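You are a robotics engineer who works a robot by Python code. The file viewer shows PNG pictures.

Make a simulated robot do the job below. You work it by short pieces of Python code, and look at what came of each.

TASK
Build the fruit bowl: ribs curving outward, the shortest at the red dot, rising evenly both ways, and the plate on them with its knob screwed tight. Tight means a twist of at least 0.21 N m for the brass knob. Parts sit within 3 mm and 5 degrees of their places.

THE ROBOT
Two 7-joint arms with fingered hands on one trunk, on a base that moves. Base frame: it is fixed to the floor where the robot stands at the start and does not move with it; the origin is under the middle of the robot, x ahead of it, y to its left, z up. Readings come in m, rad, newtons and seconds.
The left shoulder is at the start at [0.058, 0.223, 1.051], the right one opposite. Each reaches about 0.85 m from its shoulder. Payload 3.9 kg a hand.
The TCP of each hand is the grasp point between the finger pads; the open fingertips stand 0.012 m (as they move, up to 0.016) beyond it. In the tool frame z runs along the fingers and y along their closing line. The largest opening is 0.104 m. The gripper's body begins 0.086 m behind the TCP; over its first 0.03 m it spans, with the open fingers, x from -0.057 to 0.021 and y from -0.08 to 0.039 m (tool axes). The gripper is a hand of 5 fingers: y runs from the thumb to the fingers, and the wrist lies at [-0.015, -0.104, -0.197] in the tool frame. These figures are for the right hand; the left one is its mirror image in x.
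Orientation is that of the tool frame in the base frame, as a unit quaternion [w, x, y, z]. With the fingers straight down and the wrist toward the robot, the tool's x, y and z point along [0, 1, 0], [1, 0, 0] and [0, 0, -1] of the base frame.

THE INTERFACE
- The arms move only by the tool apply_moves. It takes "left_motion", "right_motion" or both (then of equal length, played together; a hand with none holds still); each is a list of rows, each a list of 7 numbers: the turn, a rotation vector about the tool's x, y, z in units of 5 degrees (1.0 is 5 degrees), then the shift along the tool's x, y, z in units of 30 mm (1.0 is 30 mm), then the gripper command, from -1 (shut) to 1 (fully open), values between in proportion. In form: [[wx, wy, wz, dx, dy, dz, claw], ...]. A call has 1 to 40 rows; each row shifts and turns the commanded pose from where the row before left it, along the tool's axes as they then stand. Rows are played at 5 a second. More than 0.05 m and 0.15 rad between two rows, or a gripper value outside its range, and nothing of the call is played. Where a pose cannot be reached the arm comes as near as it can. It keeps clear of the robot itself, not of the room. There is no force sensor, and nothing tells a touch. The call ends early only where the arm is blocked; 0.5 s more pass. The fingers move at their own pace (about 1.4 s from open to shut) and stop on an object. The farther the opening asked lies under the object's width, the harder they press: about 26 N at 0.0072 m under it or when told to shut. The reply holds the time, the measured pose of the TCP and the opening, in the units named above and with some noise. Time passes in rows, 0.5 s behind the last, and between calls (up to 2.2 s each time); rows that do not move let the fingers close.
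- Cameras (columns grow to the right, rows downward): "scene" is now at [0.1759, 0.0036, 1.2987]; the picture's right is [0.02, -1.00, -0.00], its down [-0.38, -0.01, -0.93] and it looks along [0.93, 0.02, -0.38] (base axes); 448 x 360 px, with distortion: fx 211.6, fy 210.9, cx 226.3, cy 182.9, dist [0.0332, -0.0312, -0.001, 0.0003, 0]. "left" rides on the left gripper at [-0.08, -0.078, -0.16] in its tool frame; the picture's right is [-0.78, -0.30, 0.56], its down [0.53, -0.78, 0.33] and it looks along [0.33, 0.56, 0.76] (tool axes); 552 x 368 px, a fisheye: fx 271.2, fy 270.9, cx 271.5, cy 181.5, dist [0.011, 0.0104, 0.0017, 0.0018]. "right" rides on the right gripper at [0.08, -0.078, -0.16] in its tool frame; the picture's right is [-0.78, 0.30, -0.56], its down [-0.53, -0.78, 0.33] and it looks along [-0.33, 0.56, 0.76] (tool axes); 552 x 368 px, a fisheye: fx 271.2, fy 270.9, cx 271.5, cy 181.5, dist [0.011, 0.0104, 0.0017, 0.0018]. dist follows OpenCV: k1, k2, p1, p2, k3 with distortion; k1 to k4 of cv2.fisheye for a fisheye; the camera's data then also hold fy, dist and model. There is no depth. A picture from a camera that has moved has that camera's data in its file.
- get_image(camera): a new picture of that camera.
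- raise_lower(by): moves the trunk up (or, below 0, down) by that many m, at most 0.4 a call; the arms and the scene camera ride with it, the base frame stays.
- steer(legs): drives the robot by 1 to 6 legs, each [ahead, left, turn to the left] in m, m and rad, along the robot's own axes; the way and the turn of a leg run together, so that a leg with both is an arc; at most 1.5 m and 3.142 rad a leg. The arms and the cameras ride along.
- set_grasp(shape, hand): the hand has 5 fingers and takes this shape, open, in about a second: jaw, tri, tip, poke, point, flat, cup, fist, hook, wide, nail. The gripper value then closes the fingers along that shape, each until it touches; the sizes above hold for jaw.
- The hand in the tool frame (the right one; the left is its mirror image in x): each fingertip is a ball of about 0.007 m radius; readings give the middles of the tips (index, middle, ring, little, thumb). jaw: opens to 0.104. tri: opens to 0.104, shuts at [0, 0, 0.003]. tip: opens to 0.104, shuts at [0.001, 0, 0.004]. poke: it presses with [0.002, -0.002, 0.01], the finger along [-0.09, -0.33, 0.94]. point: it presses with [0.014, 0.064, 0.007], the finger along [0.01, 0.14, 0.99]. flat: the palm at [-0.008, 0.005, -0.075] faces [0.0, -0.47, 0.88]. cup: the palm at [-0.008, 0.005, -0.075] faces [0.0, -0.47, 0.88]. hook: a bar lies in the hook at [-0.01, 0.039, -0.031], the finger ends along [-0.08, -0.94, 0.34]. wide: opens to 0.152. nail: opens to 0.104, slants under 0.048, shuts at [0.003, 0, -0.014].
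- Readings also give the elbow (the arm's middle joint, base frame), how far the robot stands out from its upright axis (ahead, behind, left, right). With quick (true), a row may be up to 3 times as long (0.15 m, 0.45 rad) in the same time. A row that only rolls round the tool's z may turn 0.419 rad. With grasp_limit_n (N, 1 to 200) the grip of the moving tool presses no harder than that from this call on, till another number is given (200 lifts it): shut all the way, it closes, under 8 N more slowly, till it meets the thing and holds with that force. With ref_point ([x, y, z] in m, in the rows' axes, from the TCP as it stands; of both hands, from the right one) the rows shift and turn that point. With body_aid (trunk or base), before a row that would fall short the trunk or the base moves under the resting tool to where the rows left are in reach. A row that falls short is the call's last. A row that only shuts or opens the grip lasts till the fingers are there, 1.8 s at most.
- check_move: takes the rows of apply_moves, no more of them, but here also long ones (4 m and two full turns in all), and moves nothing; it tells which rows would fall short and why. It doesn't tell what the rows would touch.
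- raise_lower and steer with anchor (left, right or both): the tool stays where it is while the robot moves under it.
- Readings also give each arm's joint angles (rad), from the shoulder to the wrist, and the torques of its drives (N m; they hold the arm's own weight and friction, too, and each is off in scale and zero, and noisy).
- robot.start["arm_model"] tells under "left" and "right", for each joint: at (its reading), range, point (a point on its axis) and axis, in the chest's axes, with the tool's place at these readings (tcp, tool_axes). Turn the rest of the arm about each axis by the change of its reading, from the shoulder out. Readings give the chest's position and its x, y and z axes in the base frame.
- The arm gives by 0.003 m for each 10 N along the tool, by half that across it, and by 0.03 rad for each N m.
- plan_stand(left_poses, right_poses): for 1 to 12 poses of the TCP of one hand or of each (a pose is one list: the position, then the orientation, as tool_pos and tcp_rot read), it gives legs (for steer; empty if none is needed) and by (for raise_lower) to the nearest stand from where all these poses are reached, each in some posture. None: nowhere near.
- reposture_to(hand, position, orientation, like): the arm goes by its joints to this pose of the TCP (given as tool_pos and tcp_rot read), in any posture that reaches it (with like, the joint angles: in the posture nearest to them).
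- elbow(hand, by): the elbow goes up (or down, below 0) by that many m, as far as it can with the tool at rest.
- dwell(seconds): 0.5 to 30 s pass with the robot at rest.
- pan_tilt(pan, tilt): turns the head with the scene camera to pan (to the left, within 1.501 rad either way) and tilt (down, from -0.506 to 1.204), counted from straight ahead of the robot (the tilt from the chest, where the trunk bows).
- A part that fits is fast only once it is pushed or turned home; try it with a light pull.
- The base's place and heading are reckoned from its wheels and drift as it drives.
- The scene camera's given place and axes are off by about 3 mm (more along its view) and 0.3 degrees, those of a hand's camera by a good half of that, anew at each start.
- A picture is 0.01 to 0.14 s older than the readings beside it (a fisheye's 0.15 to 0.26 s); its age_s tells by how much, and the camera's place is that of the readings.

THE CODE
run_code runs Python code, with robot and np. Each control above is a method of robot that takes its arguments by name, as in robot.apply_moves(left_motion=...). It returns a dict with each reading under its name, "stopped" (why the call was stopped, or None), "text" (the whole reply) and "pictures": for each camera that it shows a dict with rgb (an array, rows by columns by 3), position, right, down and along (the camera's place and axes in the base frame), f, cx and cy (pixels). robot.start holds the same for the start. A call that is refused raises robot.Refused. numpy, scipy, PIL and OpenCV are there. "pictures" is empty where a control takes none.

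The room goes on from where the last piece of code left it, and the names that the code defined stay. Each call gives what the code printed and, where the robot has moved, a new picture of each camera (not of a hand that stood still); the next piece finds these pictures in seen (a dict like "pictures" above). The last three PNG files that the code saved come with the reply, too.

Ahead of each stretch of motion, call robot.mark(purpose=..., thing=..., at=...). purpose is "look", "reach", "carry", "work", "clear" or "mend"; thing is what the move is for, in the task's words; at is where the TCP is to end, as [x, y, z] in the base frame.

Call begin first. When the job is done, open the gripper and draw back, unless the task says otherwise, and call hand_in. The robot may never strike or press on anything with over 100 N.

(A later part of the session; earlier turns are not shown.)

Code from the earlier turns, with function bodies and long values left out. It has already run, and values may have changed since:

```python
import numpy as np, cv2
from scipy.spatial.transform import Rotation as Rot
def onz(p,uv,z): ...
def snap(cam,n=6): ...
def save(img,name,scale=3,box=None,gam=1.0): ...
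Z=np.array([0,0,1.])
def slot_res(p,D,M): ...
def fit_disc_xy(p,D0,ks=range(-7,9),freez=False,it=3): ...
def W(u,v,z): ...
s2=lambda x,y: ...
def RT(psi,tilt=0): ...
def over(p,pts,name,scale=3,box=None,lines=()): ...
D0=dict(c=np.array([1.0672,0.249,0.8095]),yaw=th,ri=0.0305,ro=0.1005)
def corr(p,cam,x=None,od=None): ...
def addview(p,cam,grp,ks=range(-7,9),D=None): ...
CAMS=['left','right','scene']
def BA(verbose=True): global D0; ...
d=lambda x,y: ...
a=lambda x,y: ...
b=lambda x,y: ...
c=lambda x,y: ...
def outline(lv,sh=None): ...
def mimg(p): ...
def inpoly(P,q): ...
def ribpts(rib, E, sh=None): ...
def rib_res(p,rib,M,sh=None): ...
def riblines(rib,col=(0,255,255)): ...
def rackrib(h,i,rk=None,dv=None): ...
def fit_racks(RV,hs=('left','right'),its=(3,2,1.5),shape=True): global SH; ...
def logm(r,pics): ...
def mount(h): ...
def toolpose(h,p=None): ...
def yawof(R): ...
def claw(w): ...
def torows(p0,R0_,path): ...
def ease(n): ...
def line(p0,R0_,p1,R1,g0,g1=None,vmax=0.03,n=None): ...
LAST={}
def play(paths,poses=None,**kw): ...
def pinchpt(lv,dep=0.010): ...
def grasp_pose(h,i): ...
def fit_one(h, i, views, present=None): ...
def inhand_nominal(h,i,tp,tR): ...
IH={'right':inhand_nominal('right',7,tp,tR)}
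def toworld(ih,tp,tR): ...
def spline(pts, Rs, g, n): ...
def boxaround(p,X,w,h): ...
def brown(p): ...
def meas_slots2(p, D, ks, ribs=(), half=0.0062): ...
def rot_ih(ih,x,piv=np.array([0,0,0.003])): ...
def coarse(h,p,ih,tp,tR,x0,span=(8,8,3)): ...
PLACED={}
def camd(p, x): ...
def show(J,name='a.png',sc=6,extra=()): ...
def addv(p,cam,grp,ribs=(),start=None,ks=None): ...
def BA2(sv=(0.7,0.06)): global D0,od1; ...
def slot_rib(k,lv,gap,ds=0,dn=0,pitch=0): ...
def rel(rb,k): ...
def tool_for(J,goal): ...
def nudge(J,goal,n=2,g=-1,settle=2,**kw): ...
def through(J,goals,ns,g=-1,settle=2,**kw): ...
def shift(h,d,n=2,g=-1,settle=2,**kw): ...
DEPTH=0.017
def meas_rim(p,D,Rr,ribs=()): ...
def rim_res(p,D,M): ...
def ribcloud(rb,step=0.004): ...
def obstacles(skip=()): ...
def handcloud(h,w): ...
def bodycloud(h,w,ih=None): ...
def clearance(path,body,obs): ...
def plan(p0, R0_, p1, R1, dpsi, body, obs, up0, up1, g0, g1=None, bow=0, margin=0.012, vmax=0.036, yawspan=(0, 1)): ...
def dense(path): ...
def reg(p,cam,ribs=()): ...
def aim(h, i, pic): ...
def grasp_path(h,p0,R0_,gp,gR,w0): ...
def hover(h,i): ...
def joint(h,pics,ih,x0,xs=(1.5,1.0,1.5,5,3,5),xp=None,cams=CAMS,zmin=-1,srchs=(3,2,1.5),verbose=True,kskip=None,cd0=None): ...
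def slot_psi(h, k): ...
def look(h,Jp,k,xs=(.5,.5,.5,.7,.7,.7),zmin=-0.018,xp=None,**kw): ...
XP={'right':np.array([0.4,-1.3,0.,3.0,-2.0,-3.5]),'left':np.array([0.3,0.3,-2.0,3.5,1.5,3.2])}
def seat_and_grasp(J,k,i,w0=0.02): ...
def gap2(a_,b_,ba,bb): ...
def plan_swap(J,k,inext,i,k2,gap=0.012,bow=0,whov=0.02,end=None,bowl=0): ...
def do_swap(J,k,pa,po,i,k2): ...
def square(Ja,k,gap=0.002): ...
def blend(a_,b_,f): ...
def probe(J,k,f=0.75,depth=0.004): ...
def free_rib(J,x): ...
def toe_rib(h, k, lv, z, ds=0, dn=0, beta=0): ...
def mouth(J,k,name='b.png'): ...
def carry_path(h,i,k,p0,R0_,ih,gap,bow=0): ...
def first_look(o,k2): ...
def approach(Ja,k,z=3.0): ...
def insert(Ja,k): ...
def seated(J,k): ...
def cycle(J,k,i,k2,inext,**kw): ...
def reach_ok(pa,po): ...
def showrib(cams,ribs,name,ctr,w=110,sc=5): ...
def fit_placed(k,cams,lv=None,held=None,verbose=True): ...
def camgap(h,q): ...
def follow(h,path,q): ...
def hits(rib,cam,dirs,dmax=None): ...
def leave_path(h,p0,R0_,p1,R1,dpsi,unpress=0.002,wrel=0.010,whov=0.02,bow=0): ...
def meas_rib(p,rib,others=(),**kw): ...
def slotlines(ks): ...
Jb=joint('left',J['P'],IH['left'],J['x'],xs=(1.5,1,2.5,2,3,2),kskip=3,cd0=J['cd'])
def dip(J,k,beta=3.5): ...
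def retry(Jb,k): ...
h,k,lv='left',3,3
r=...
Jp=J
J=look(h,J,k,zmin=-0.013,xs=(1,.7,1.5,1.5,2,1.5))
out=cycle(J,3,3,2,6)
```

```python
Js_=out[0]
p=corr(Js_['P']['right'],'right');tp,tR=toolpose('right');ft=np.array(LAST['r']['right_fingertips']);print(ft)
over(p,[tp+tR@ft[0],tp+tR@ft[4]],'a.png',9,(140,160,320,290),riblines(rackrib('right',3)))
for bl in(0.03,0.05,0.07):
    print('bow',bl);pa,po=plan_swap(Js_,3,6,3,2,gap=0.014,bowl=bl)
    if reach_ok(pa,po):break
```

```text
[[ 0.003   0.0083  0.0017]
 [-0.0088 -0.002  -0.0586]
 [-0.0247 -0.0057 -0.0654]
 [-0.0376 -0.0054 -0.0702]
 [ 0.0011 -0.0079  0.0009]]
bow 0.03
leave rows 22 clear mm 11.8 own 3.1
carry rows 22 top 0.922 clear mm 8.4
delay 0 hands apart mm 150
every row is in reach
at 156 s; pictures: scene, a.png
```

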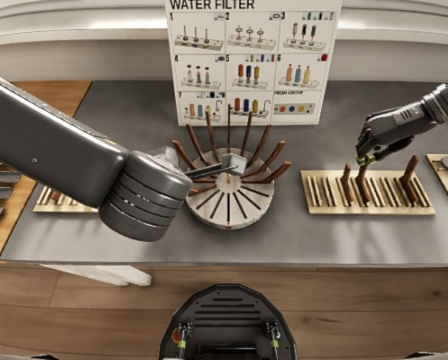

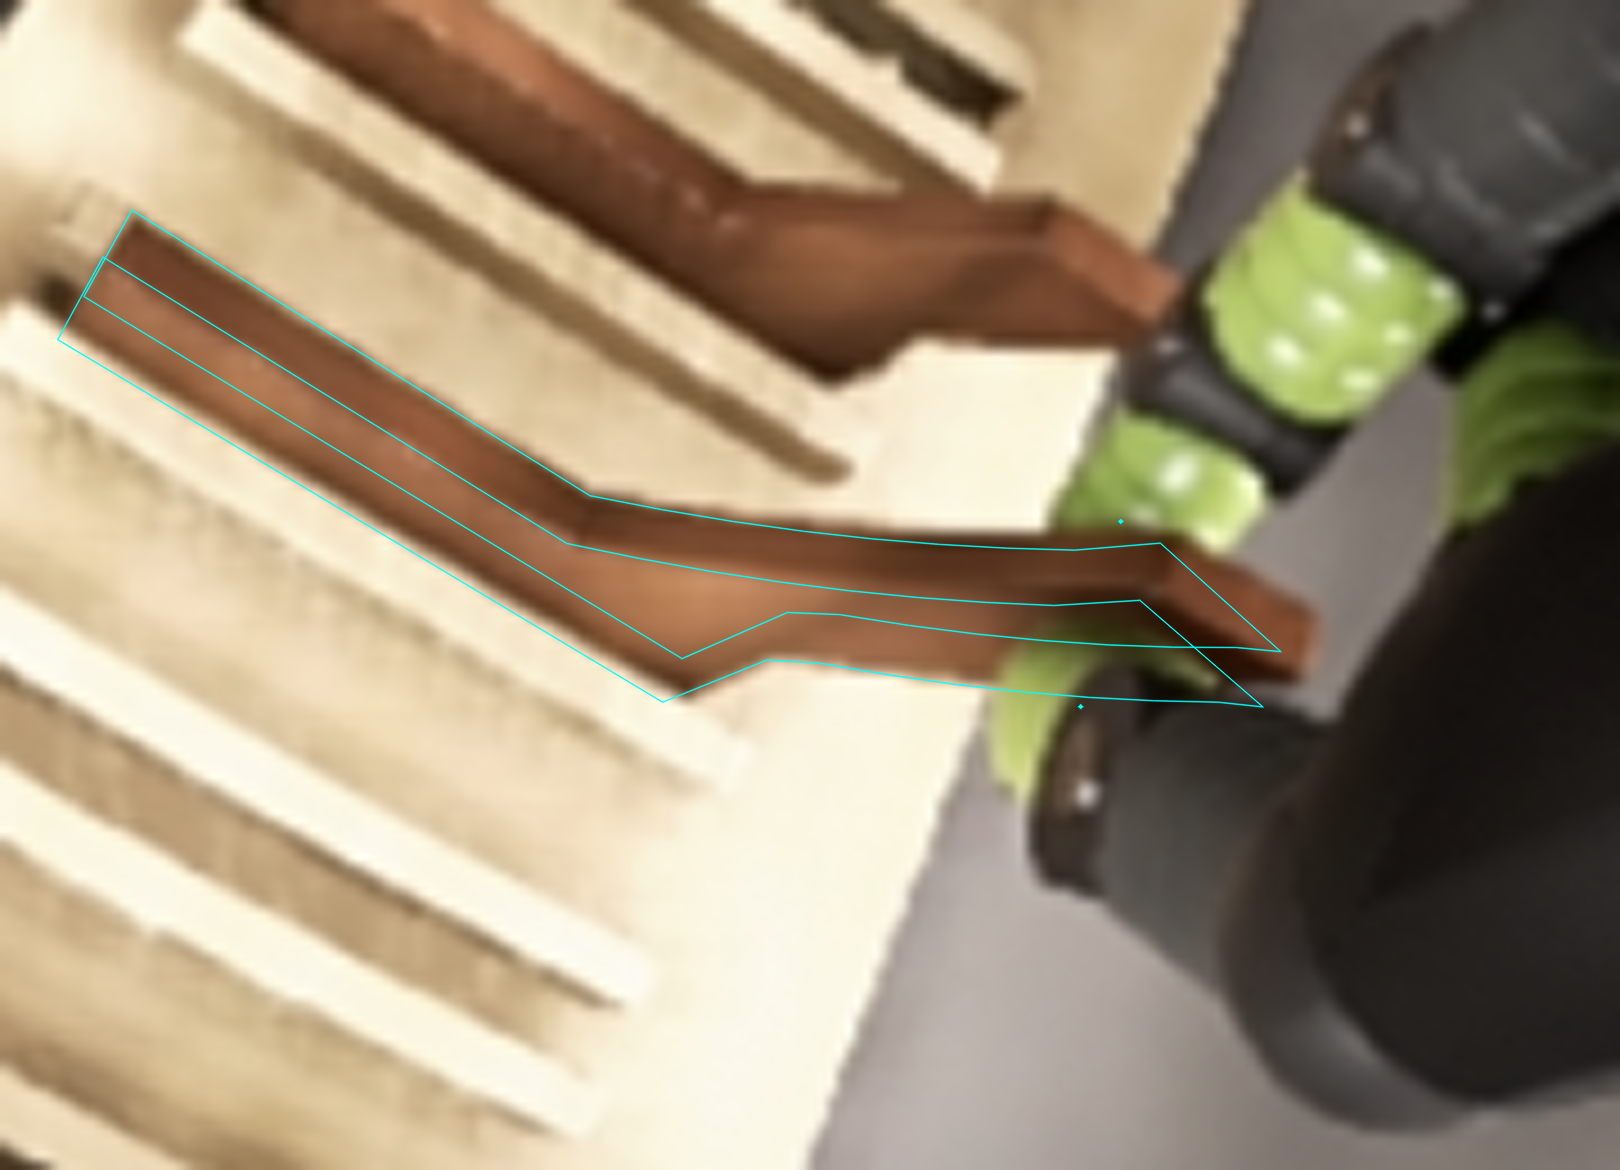

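```python
Ja=do_swap(Js_,3,pa,po,3,2);print(LAST['r']['right_fingertips'])
```

```text
left at [ 36.2 401.7 893.4] off mm [ 1.89  2.99 -3.62] deg [-0.5   0.02  0.14] w 0.0199
right at [-82.3  74.  891.9] off mm [-1.15 -2.41  1.71] deg [0.01 0.2  0.05] w 0.0105
elbows [-0.2497  0.5307  1.0807] [-0.0454 -0.1425  1.0926] [1.873, -0.185, -1.621, 1.311, 2.257, -2.011, -2.269]
coarse [ 1.2 -1.2 -2.2  3.  -2.1 -4.2] 0.96
Traceback (most recent call last):
  File "code60", line 11, in first_look
    J=joint(o,P,IH[o],x0,xs=(1.2,0.8,1.2,3,3,3),srchs=(3.5,2.5,1.5));print('heel,toe,rot',*rel(J['rib'],k2));return J
  File "code42", line 33, in joint
    s=least_squares(f,y0,max_nfev=12);y=s.x;x=y[:6];cd={c_:y[6+9*i:12+9*i] for i,c_ in enumerate(cams)}
  File "code42", line 24, in f
    if len(MS[c_]):R_.append(slot_res(p,dict(D0,ri=D0['ri']-HB[c_],ro=D0['ro']+HB[c_]),MS[c_])/(0.25*u_))
                             ~~~~~~~~^^^^^^^^^^^^^^^^^^^^^^^^^^^^^^^^^^^^^^^^^^^^^^^^^^^^^^^^^
  File "code13", line 59, in slot_res
    res.append(x@n if m[1]==0 else (x@e-(D['ri'] if m[1]==1 else D['ro']))*0.7)
               ~^~
ValueError: matmul: Input operand 0 does not have enough dimensions (has 0, gufunc core with signature (n?,k),(k,m?)->(n?,m?) requires 1)
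at 162 s; pictures: scene, right, left
```

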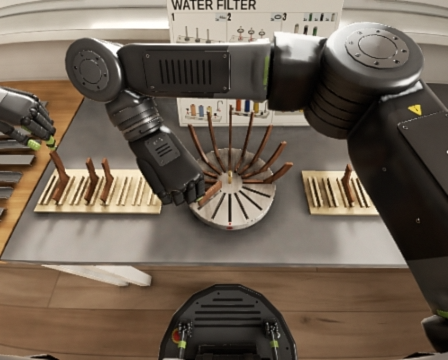

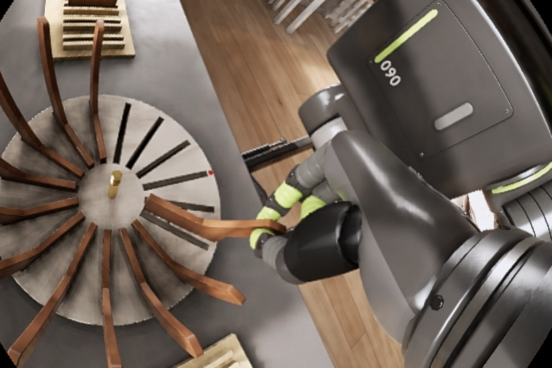

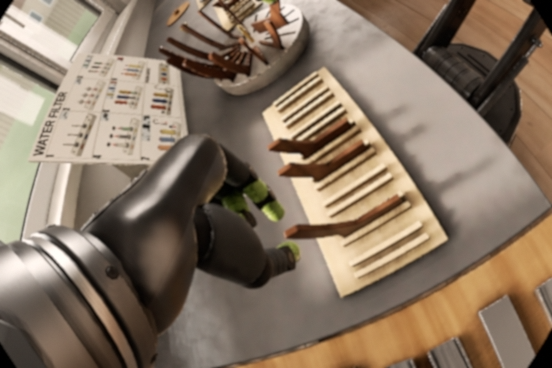

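```python
def slot_res(p,D,M):
    uv=np.array([m[3] for m in M]);X=onz(p,uv,D['c'][2]).reshape(-1,3)-D['c']
    an=D['yaw']+np.pi-np.array([m[0] for m in M])*np.pi/8;kind=np.array([m[1] for m in M])
    al=X[:,0]*np.cos(an)+X[:,1]*np.sin(an);ac=-X[:,0]*np.sin(an)+X[:,1]*np.cos(an)
    return np.where(kind==0,ac,(al-np.where(kind==1,D['ri'],D['ro']))*0.7)
Ja=first_look('right',2);PLACED[3]=fit_placed(3,list(Ja['cams'].values()),held=Ja['rib']);show(Ja,sc=4)
print(LAST['r']['right_fingertips'])
over(Ja['cams']['right'],[],'b.png',8,(90,95,300,290),slotlines(range(-3,3))+riblines(Ja['rib']));
```

```text
coarse [ 1.2 -1.2 -2.2  3.  -2.1 -4.2] 0.96
in hand [ 1.85  0.18 -1.82  3.03 -1.2  -4.97]
  right d [ 0.8  -0.75 -1.08  0.01 -0.01  0.1 ] slots 34 rim 25 placed 85 rib 57 med 0.27 bias 0.28
  left d [-0.54 -0.01  0.27  0.05  0.    0.01] slots 1 rim 5 placed 37 rib 45 med 0.31 bias -0.23
  scene d [ 0.05 -0.01 -0.23  0.01 -0.01  0.01] slots 37 rim 12 placed 55 rib 28 med 0.09 bias -0.14
heel,toe,rot [-1.93  3.38 18.58] [-1.81  1.09 15.23] [ 0.59 -2.82  1.95]
placed 3 shift [ 0.1 -0.2 -0.9] turn [ 0.3 -1.5  0. ] [51, 29, 4] med 0.10
[[0.0019, 0.0077, 0.0021], [-0.0088, -0.002, -0.0586], [-0.0247, -0.0057, -0.0654], [-0.0376, -0.0054, -0.0702], [0.0004, -0.0065, 0.0003]]
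at 162 s; pictures: a.png, b.png
```

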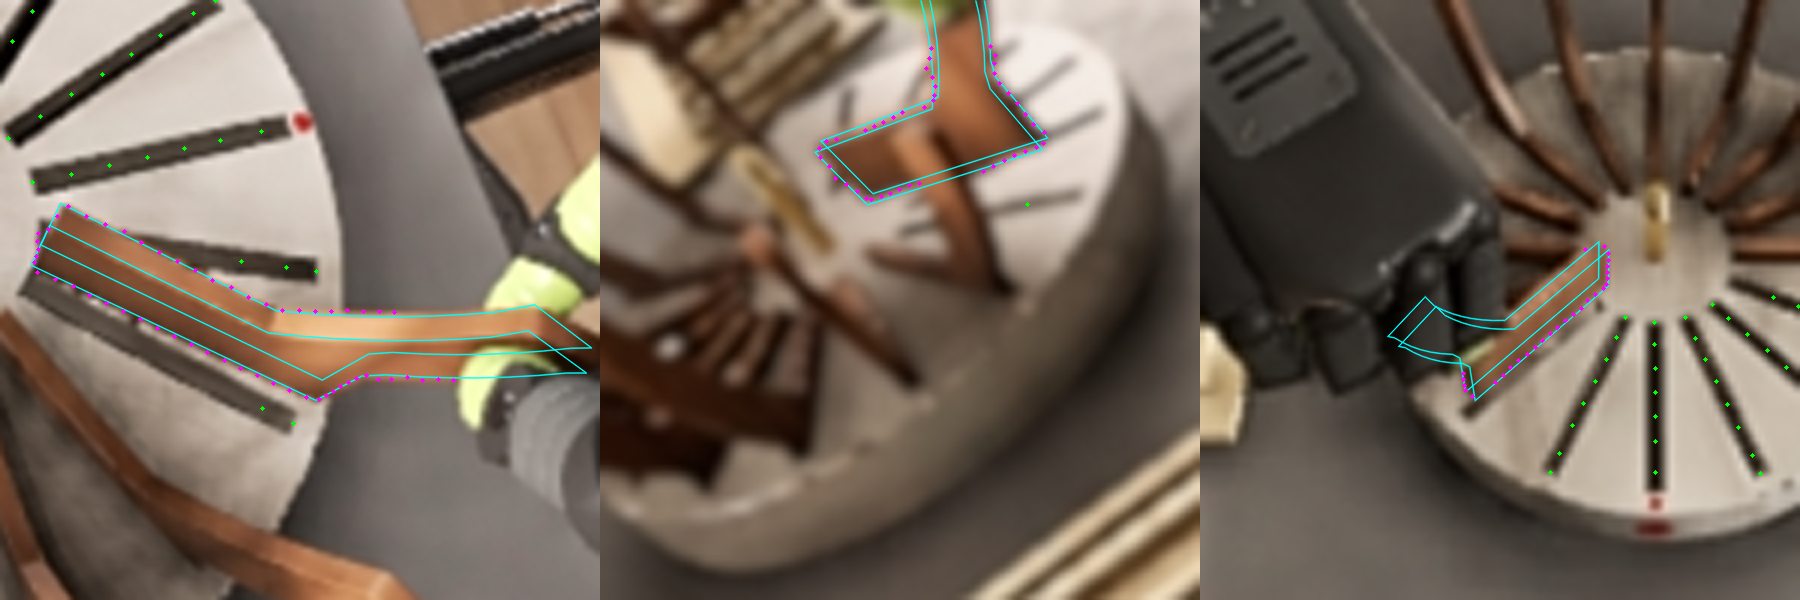

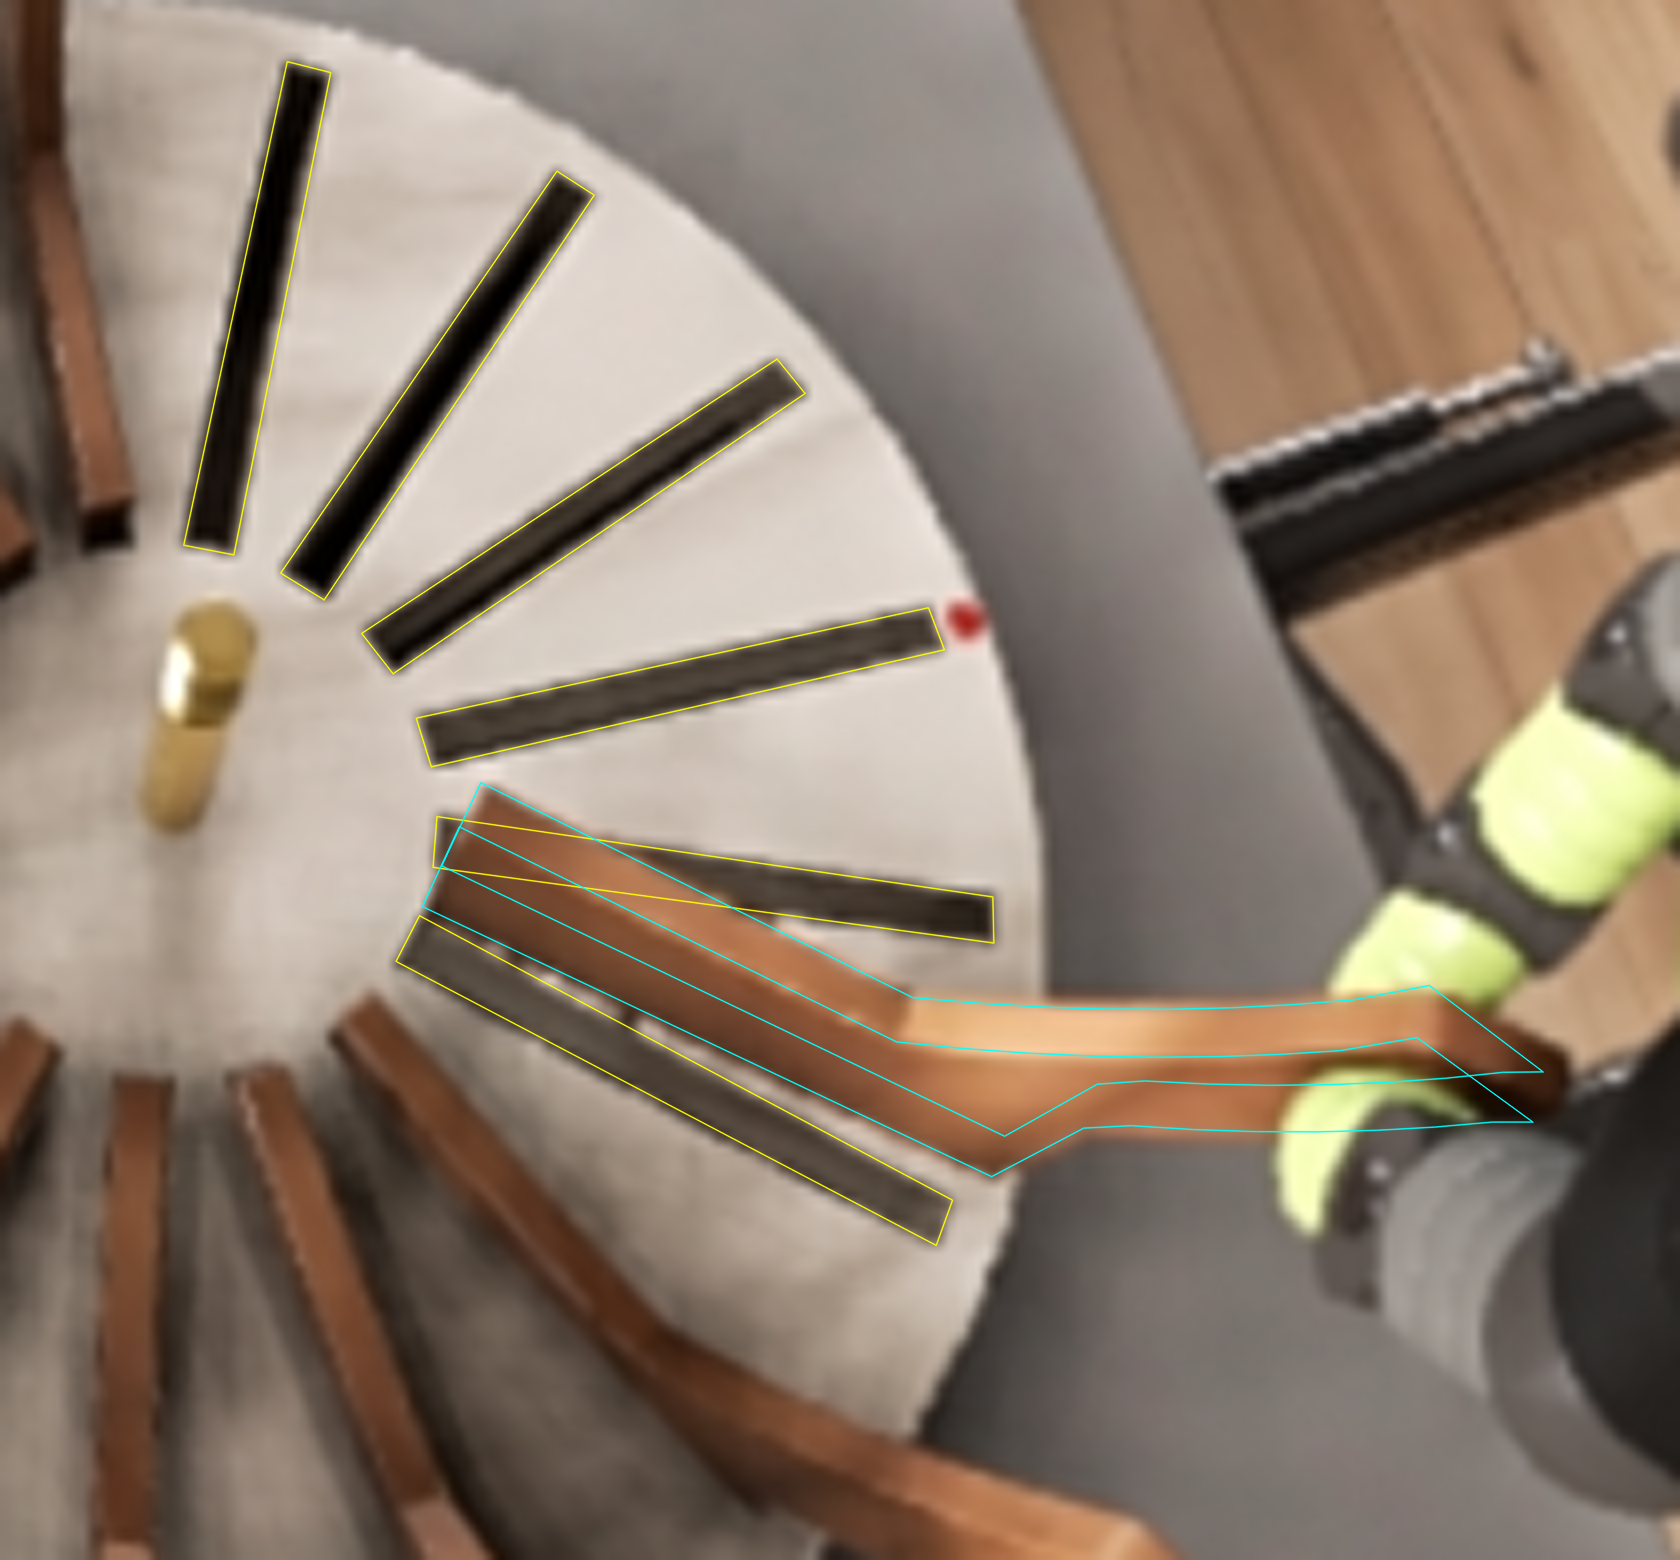

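```python
def descent_ok(J,k):
    h=J['h'];lv=J['ih']['lv'];pa=[(*tool_for(J,g),-1) for g in(toe_rib(h,k,lv,3,1.5,-1.4,3.5),toe_rib(h,k,lv,-6.8,0,0,1.2),slot_rib(k,lv,-0.019))]
    t=robot.check_move(**{h+'_motion':torows(J['tp'],J['tR'],pa)})['text'].split('\n')[0];print(t,np.round(clearance(pa,handcloud(h,0),obstacles())*1e3,1));return 'every row' in t
if descent_ok(Ja,2): J=insert(Ja,2);print(LAST['r']['right_joint angles'])
```

```text
every row is in reach [14.9 10.3  4.9]
right at [-81.6  78.1 879.5] off mm [-0.72 -0.91 -1.14] deg [-0.06  0.02  0.21] w 0.0105
heel,toe,rot [ 1.78 -0.04  6.37] [ 1.96 -0.49  1.44] [ 0.21 -4.17  0.39]
in hand [ 1.76  0.47 -1.7   2.89 -1.83 -5.18] {'right': (35, 0.22), 'left': (29, 0.18), 'scene': (7, 0.25)}
right at [-82.8  82.1 870.6] off mm [0.12 3.15 3.45] deg [ 0.27  0.14 -0.  ] w 0.0101
heel,toe,rot [-1.6   4.76 -2.38] [-1.47  7.35  0.74] [ 5.66  2.53 -2.31]
in hand [ 1.86 -0.45 -0.45 -2.71  2.37 -2.72] change [ 0.1 -0.9  1.2 -5.6  4.2  2.5] [10.96, 1.87, 3.43, -0.86, -0.48, -0.42, -0.04] {'right': (16, 0.29), 'left': (17, 0.11), 'scene': (9, 0.29)}
[1.847, -0.209, -1.66, 1.297, 2.224, -1.963, -2.243]
at 165 s; pictures: scene, right, b.png
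```

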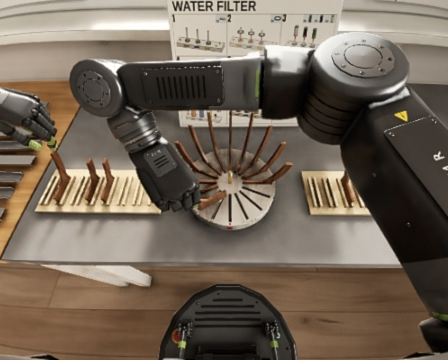

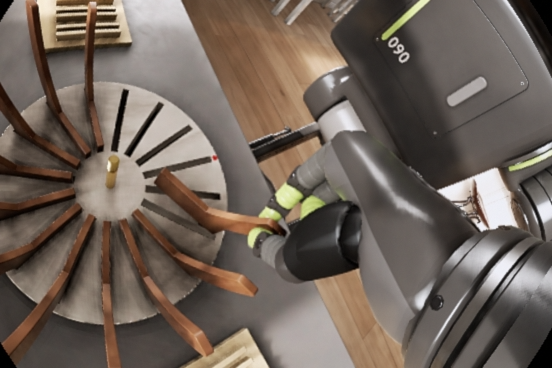

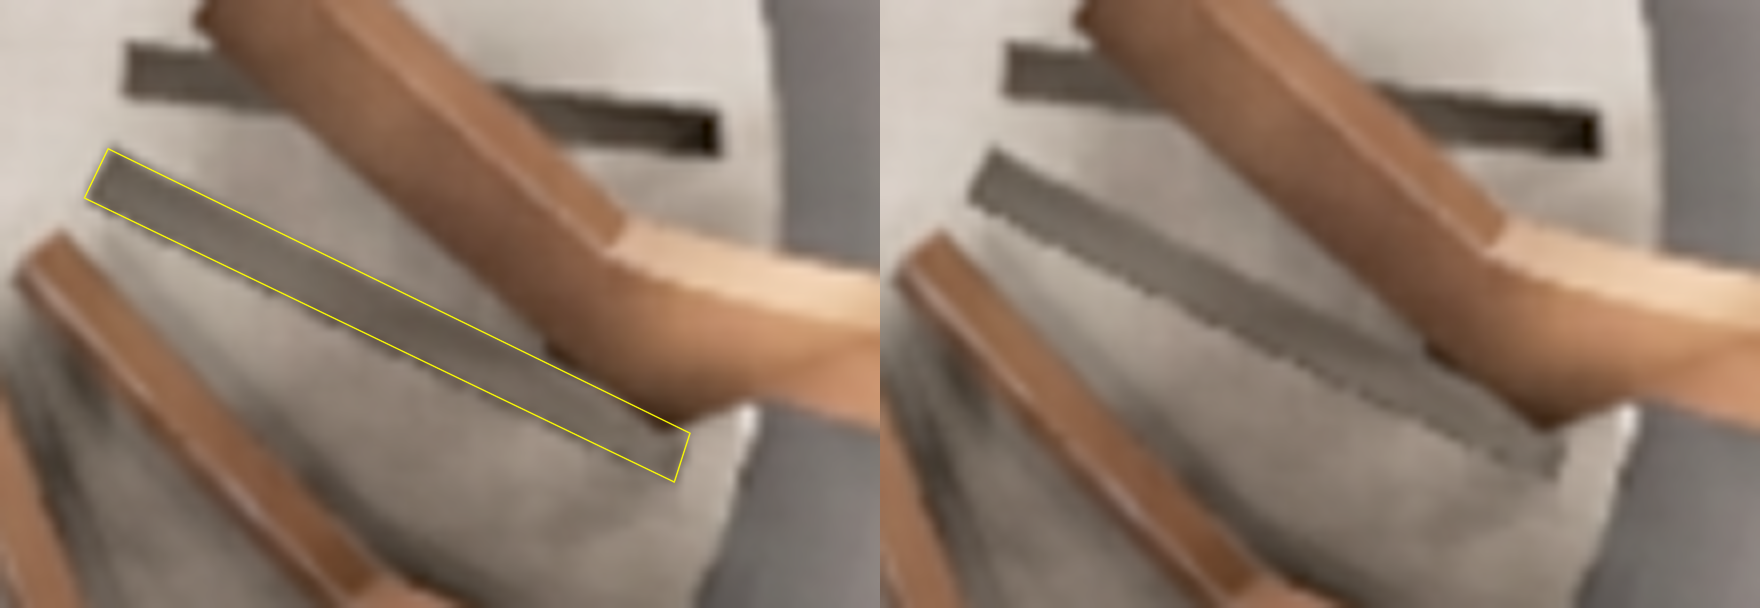

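```python
P=J['P'];tp,tR=toolpose('right',P['right'])
best=[]
for x_ in([1.8,0,-3,-4,0,6],[1.8,0,-3,-10,3,6]):
    best.append(coarse('right',J['cams']['right'],IH['right'],*(lambda Q,d:(D0['c']+Q@(tp-D0['c'])+d[:3]*1e-3,Q@tR))(Rot.from_rotvec(np.radians(J['cd']['right'][3:])).as_matrix(),J['cd']['right']),x_,(8,10,4.5)))
print(best);x0=max(best,key=lambda b_:b_[1])[0]
Jb=joint('right',P,IH['right'],x0,xs=(2,2,3,6,6,6),cd0=J['cd'],srchs=(4,3.5,2.5,1.5));print(*rel(Jb['rib'],2));show(Jb,sc=4)
print(LAST['r']['right_fingertips'],LAST['r']['right_joint torques']);save(P['right']['rgb'],'b.png',8,(120,140,330,290))
```

```text
[(array([ 1.8,  0. , -3. , -2.5, -1.5,  6. ]), np.float64(0.9610822955707136)), (array([ 1.8,  0. , -3. , -4.5,  0. ,  4. ]), np.float64(0.9378360655329028))]
in hand [ 1.16  1.38 -3.27  2.4   2.38  9.31]
  right d [ 0.33 -1.22 -0.58  0.03  0.04  0.14] slots 30 rim 26 placed 83 rib 54 med 0.18 bias 0.27
  left d [-0.82  0.4   0.5   0.09  0.03 -0.05] slots 6 rim 6 placed 35 rib 42 med 0.29 bias -0.31
  scene d [-0.02 -0.06 -0.2  -0.02 -0.06  0.06] slots 25 rim 11 placed 62 rib 46 med 0.31 bias 0.23
[-0.9   3.59  0.68] [ 1.31 20.39  4.36] [  0.54   3.06 -14.34]
[[0.0, 0.0083, 0.0026], [-0.0075, -0.0016, -0.0589], [-0.0247, -0.0057, -0.0654], [-0.0376, -0.0054, -0.0702], [0.0028, -0.0072, 0.0013]] [10.96, 1.87, 3.43, -0.86, -0.48, -0.42, -0.04]
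at 165 s; pictures: a.png, b.png
```

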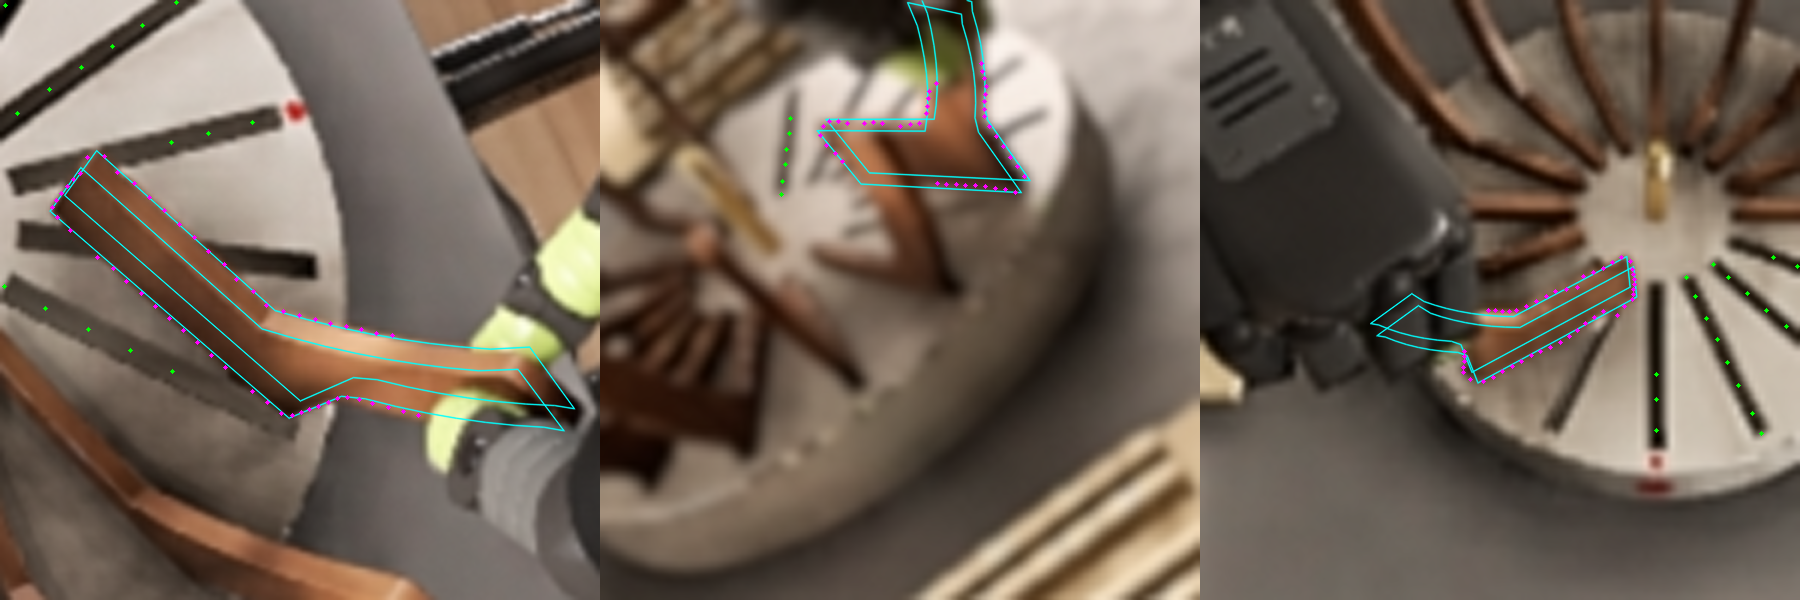

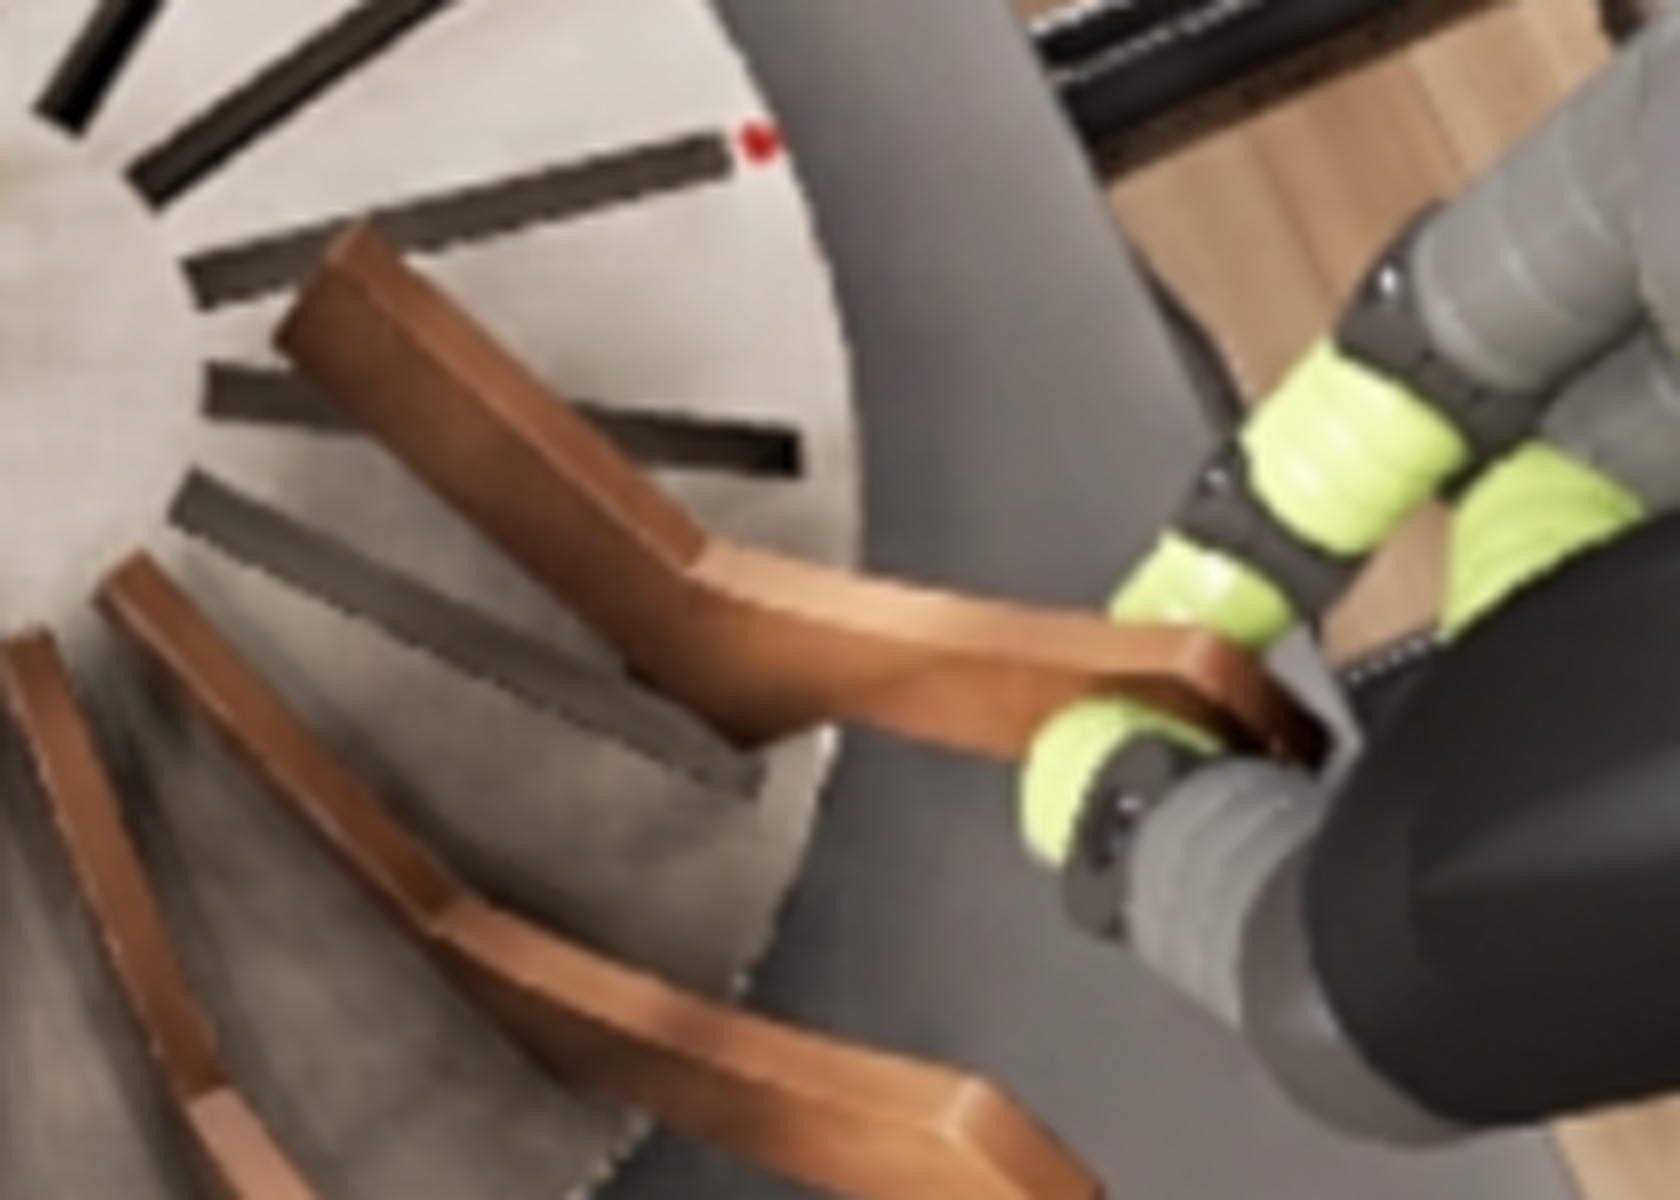

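```python
robot.mark(purpose="mend",thing="rib of level 2 off the slot's rim",at=(Jb['tp']+0.012*Z).tolist())
r=shift('right',0.013*Z,3)
def wide_look(h,k,x_,cd0=None,span=(6,10,4.5)):
    P={c_:snap(c_,3) for c_ in CAMS};tp,tR=toolpose(h,P[h])
    x0,sc=coarse(h,corr(P[h],h),IH[h],tp,tR,x_,span);print('coarse',x0,round(sc,2))
    J=joint(h,P,IH[h],x0,xs=(1.5,1.5,2,5,5,5),cd0=cd0,srchs=(4,3.5,2.5,1.5));print('heel,toe,rot',*rel(J['rib'],k));show(J,sc=4);return J
Ja=wide_look('right',2,[1.4,1,-2.5,2.5,1,4],Jb['cd']);print(r['right_fingertips'],r['right_joint angles'])
```

```text
right at [-84.1  80.  880.4] off mm [-1.26 -2.12 -3.22] deg [-0.09 -0.01 -0.  ] w 0.01
coarse [ 1.4  1.  -2.5  2.  -2.   7. ] 0.94
in hand [ 0.82  1.68 -3.21  3.86  0.28  8.18]
  right d [ 2.12 -0.5  -0.59  0.1   0.03  0.06] slots 30 rim 24 placed 87 rib 53 med 0.22 bias 0.09
  left d [-0.78  0.    0.52  0.1   0.02 -0.06] slots 5 rim 6 placed 35 rib 46 med 0.21 bias -0.32
  scene d [-0.28 -0.06  0.06 -0.02 -0.08  0.05] slots 36 rim 12 placed 62 rib 41 med 0.23 bias 0.08
heel,toe,rot [-0.08  2.25  9.97] [ 1.76 17.91 11.04] [ -0.99   1.02 -13.33]
[[0.0, 0.0083, 0.0026], [-0.0075, -0.0016, -0.0589], [-0.0247, -0.0057, -0.0654], [-0.0376, -0.0054, -0.0702], [0.0021, -0.0076, 0.0019]] [1.861, -0.204, -1.641, 1.3, 2.234, -1.979, -2.231]
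at 166 s; pictures: scene, right, a.png
```

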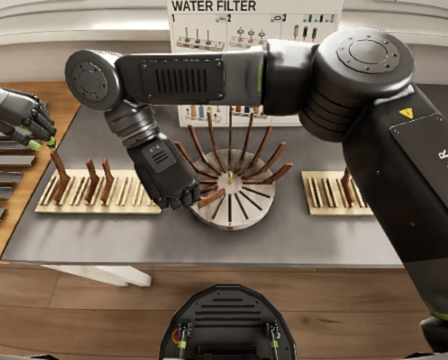

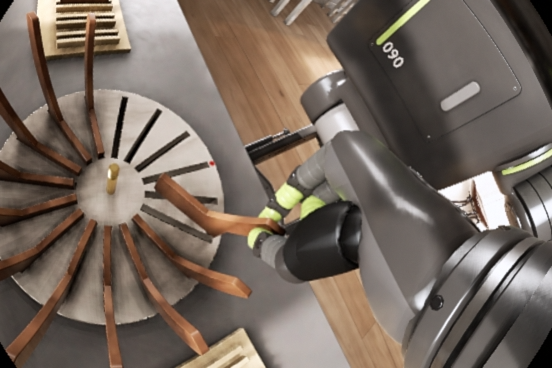

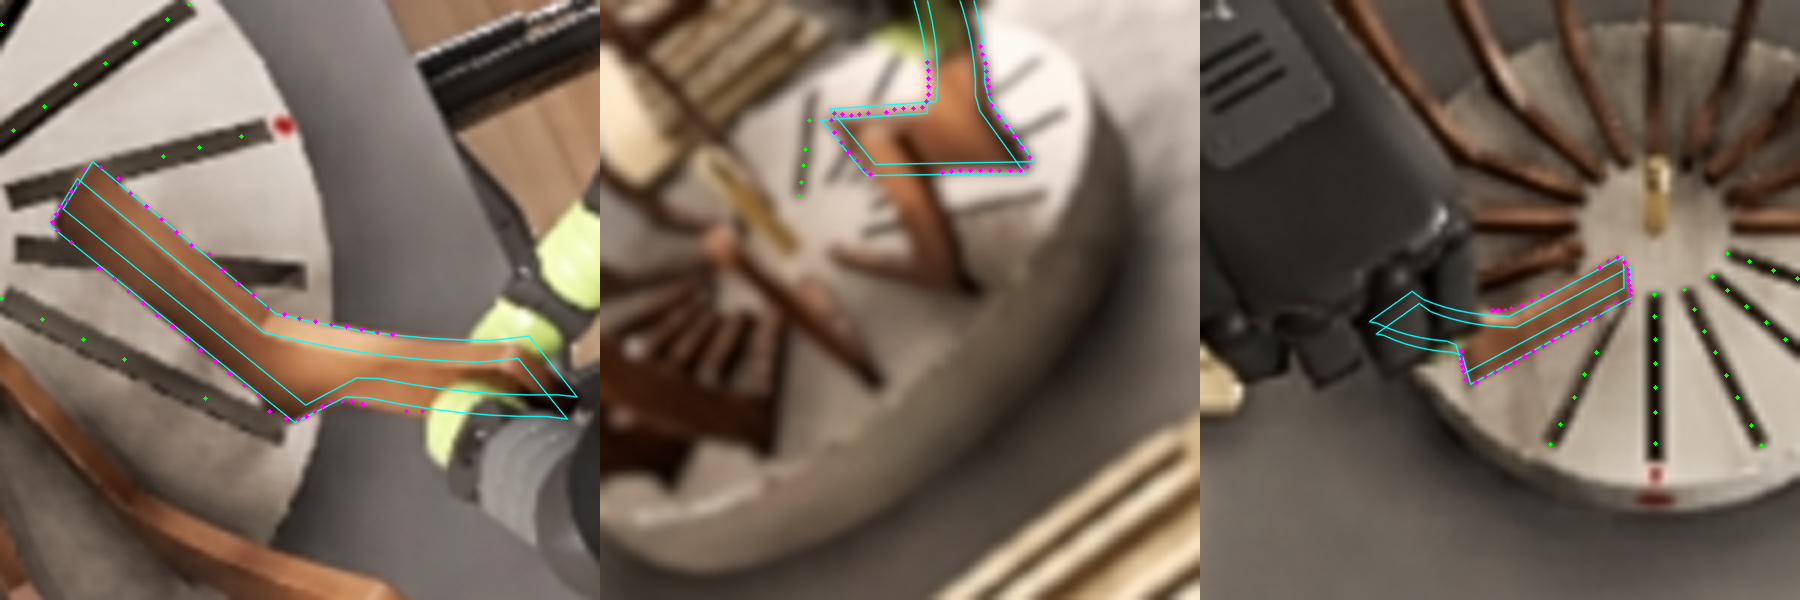

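```python
import inspect, time
Jt=look('right',Ja,2,xs=(.5,.5,.5,1,1,1),zmin=-1);show(Jt,sc=4)
print(descent_ok(Jt,2))
print(LAST['r']['right_joint angles'] if 'right_joint angles' in LAST['r'] else list(LAST['r'].keys()))
save(snap('scene',1)['rgb'],'s.png',2)
```

```text
in hand [ 0.7   1.45 -3.17  3.61  0.36  8.17]
  right d [ 2.15 -0.5  -0.67  0.07  0.04  0.05] slots 25 rim 25 placed 89 rib 55 med 0.25 bias 0.16
  left d [-0.79  0.03  0.51  0.09  0.02 -0.07] slots 6 rim 6 placed 34 rib 46 med 0.21 bias -0.34
  scene d [-0.25 -0.07  0.04 -0.02 -0.08  0.04] slots 36 rim 12 placed 61 rib 42 med 0.25 bias 0.07
heel,toe,rot [-0.04  2.25  9.84] [ 1.81 17.91 11.04] [ -0.71   1.11 -13.32]
every row is in reach [15.6 11.5  6.5]
True
[1.861, -0.204, -1.641, 1.3, 2.234, -1.979, -2.231]
at 166 s; pictures: scene, a.png, s.png
```

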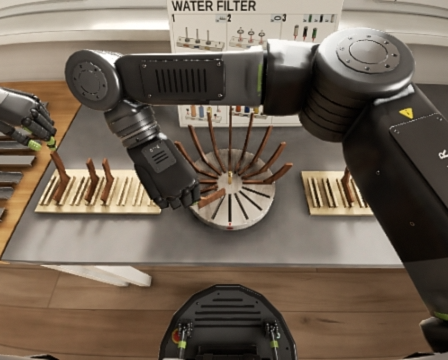

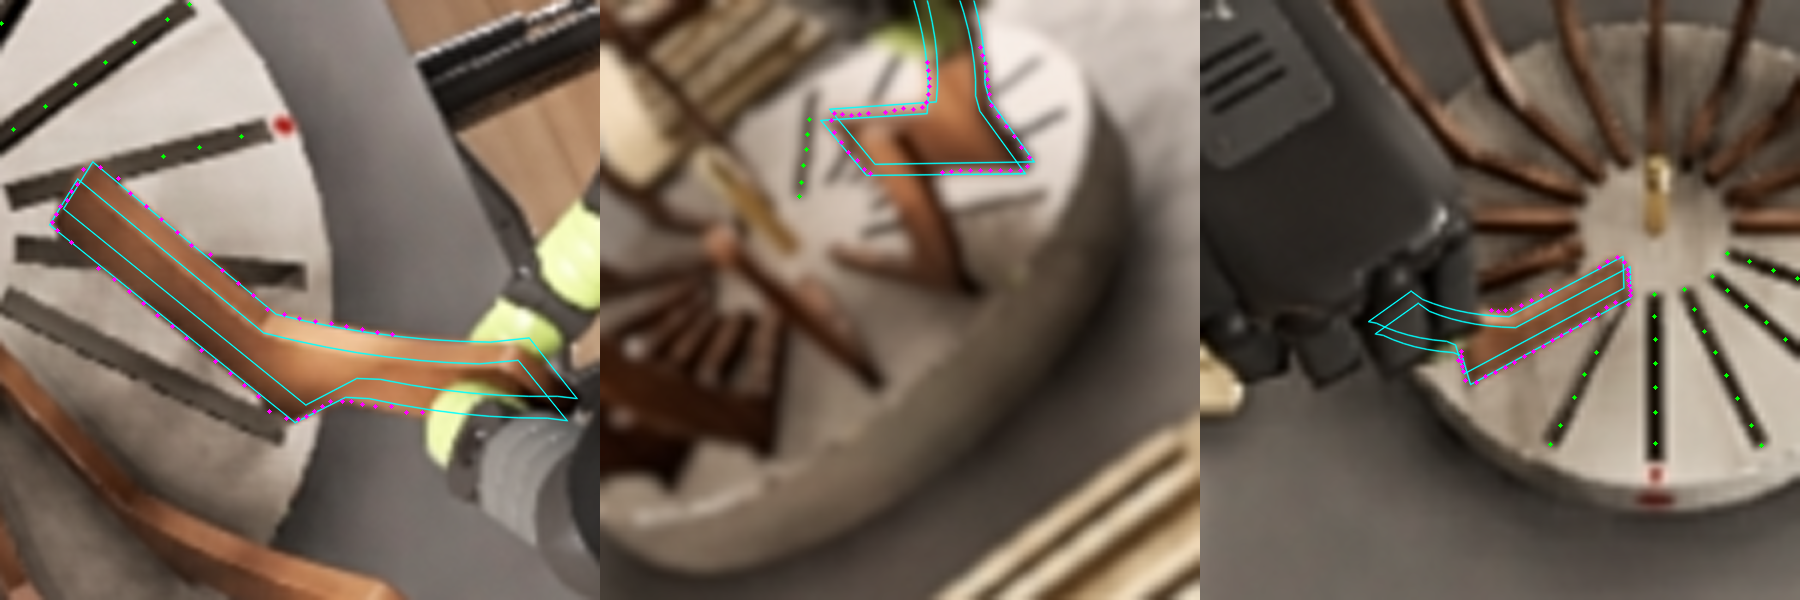

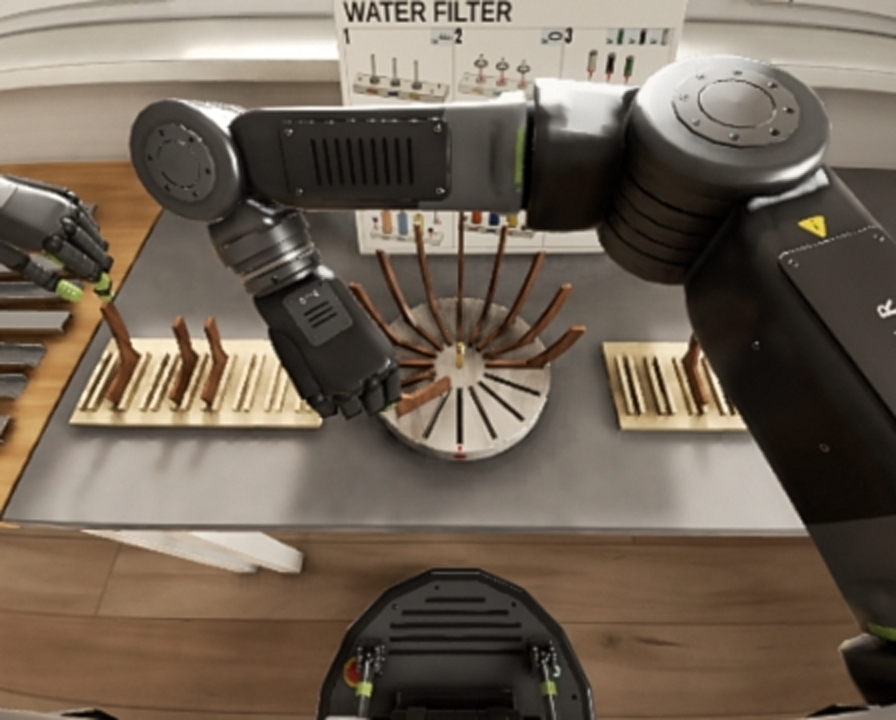

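```python
robot.mark(purpose="mend",thing="rib of level 2 into line with its slot",at=tool_for(Jt,toe_rib('right',2,2,3,1.5,-1.4,3.5))[0].tolist())
g2=toe_rib('right',2,2,3.0,1.5,-1.4,3.5);g1=blend(Jt['rib'],g2,0.85);g1['p']=g1['p']+0.5*(Jt['rib']['p'][2]-g2['p'][2])*Z
r=through(Jt,[g1,g2],[3,2])
J=look('right',Jt,2,xs=(.4,.4,.4,.6,.6,.6));show(J,sc=4);mouth(J,2);print(r['right_joint angles'])
```

```text
right at [-79.1  79.6 879.1] off mm [2.03 0.86 0.44] deg [ 0.08 -0.22 -0.14] w 0.0089
in hand [ 1.41  0.64 -1.94  4.58 -0.86  4.51]
  right d [ 0.82 -2.01 -0.56 -0.16  0.1  -0.01] slots 35 rim 25 placed 94 rib 35 med 0.30 bias 0.35
  left d [-0.01 -0.43  0.13  0.1   0.04 -0.08] slots 5 rim 7 placed 32 rib 28 med 0.22 bias -0.02
  scene d [ 0.16  0.15 -0.09  0.03 -0.   -0.01] slots 38 rim 11 placed 59 rib 6 med 0.29 bias -0.16
heel,toe,rot [ 1.38 -4.28  5.9 ] [ 1.72 -8.33  0.47] [-1.05 -4.62  3.38]
[1.883, -0.222, -1.672, 1.3, 2.203, -2.016, -2.489]
at 168 s; pictures: scene, right, a.png, b.png
```

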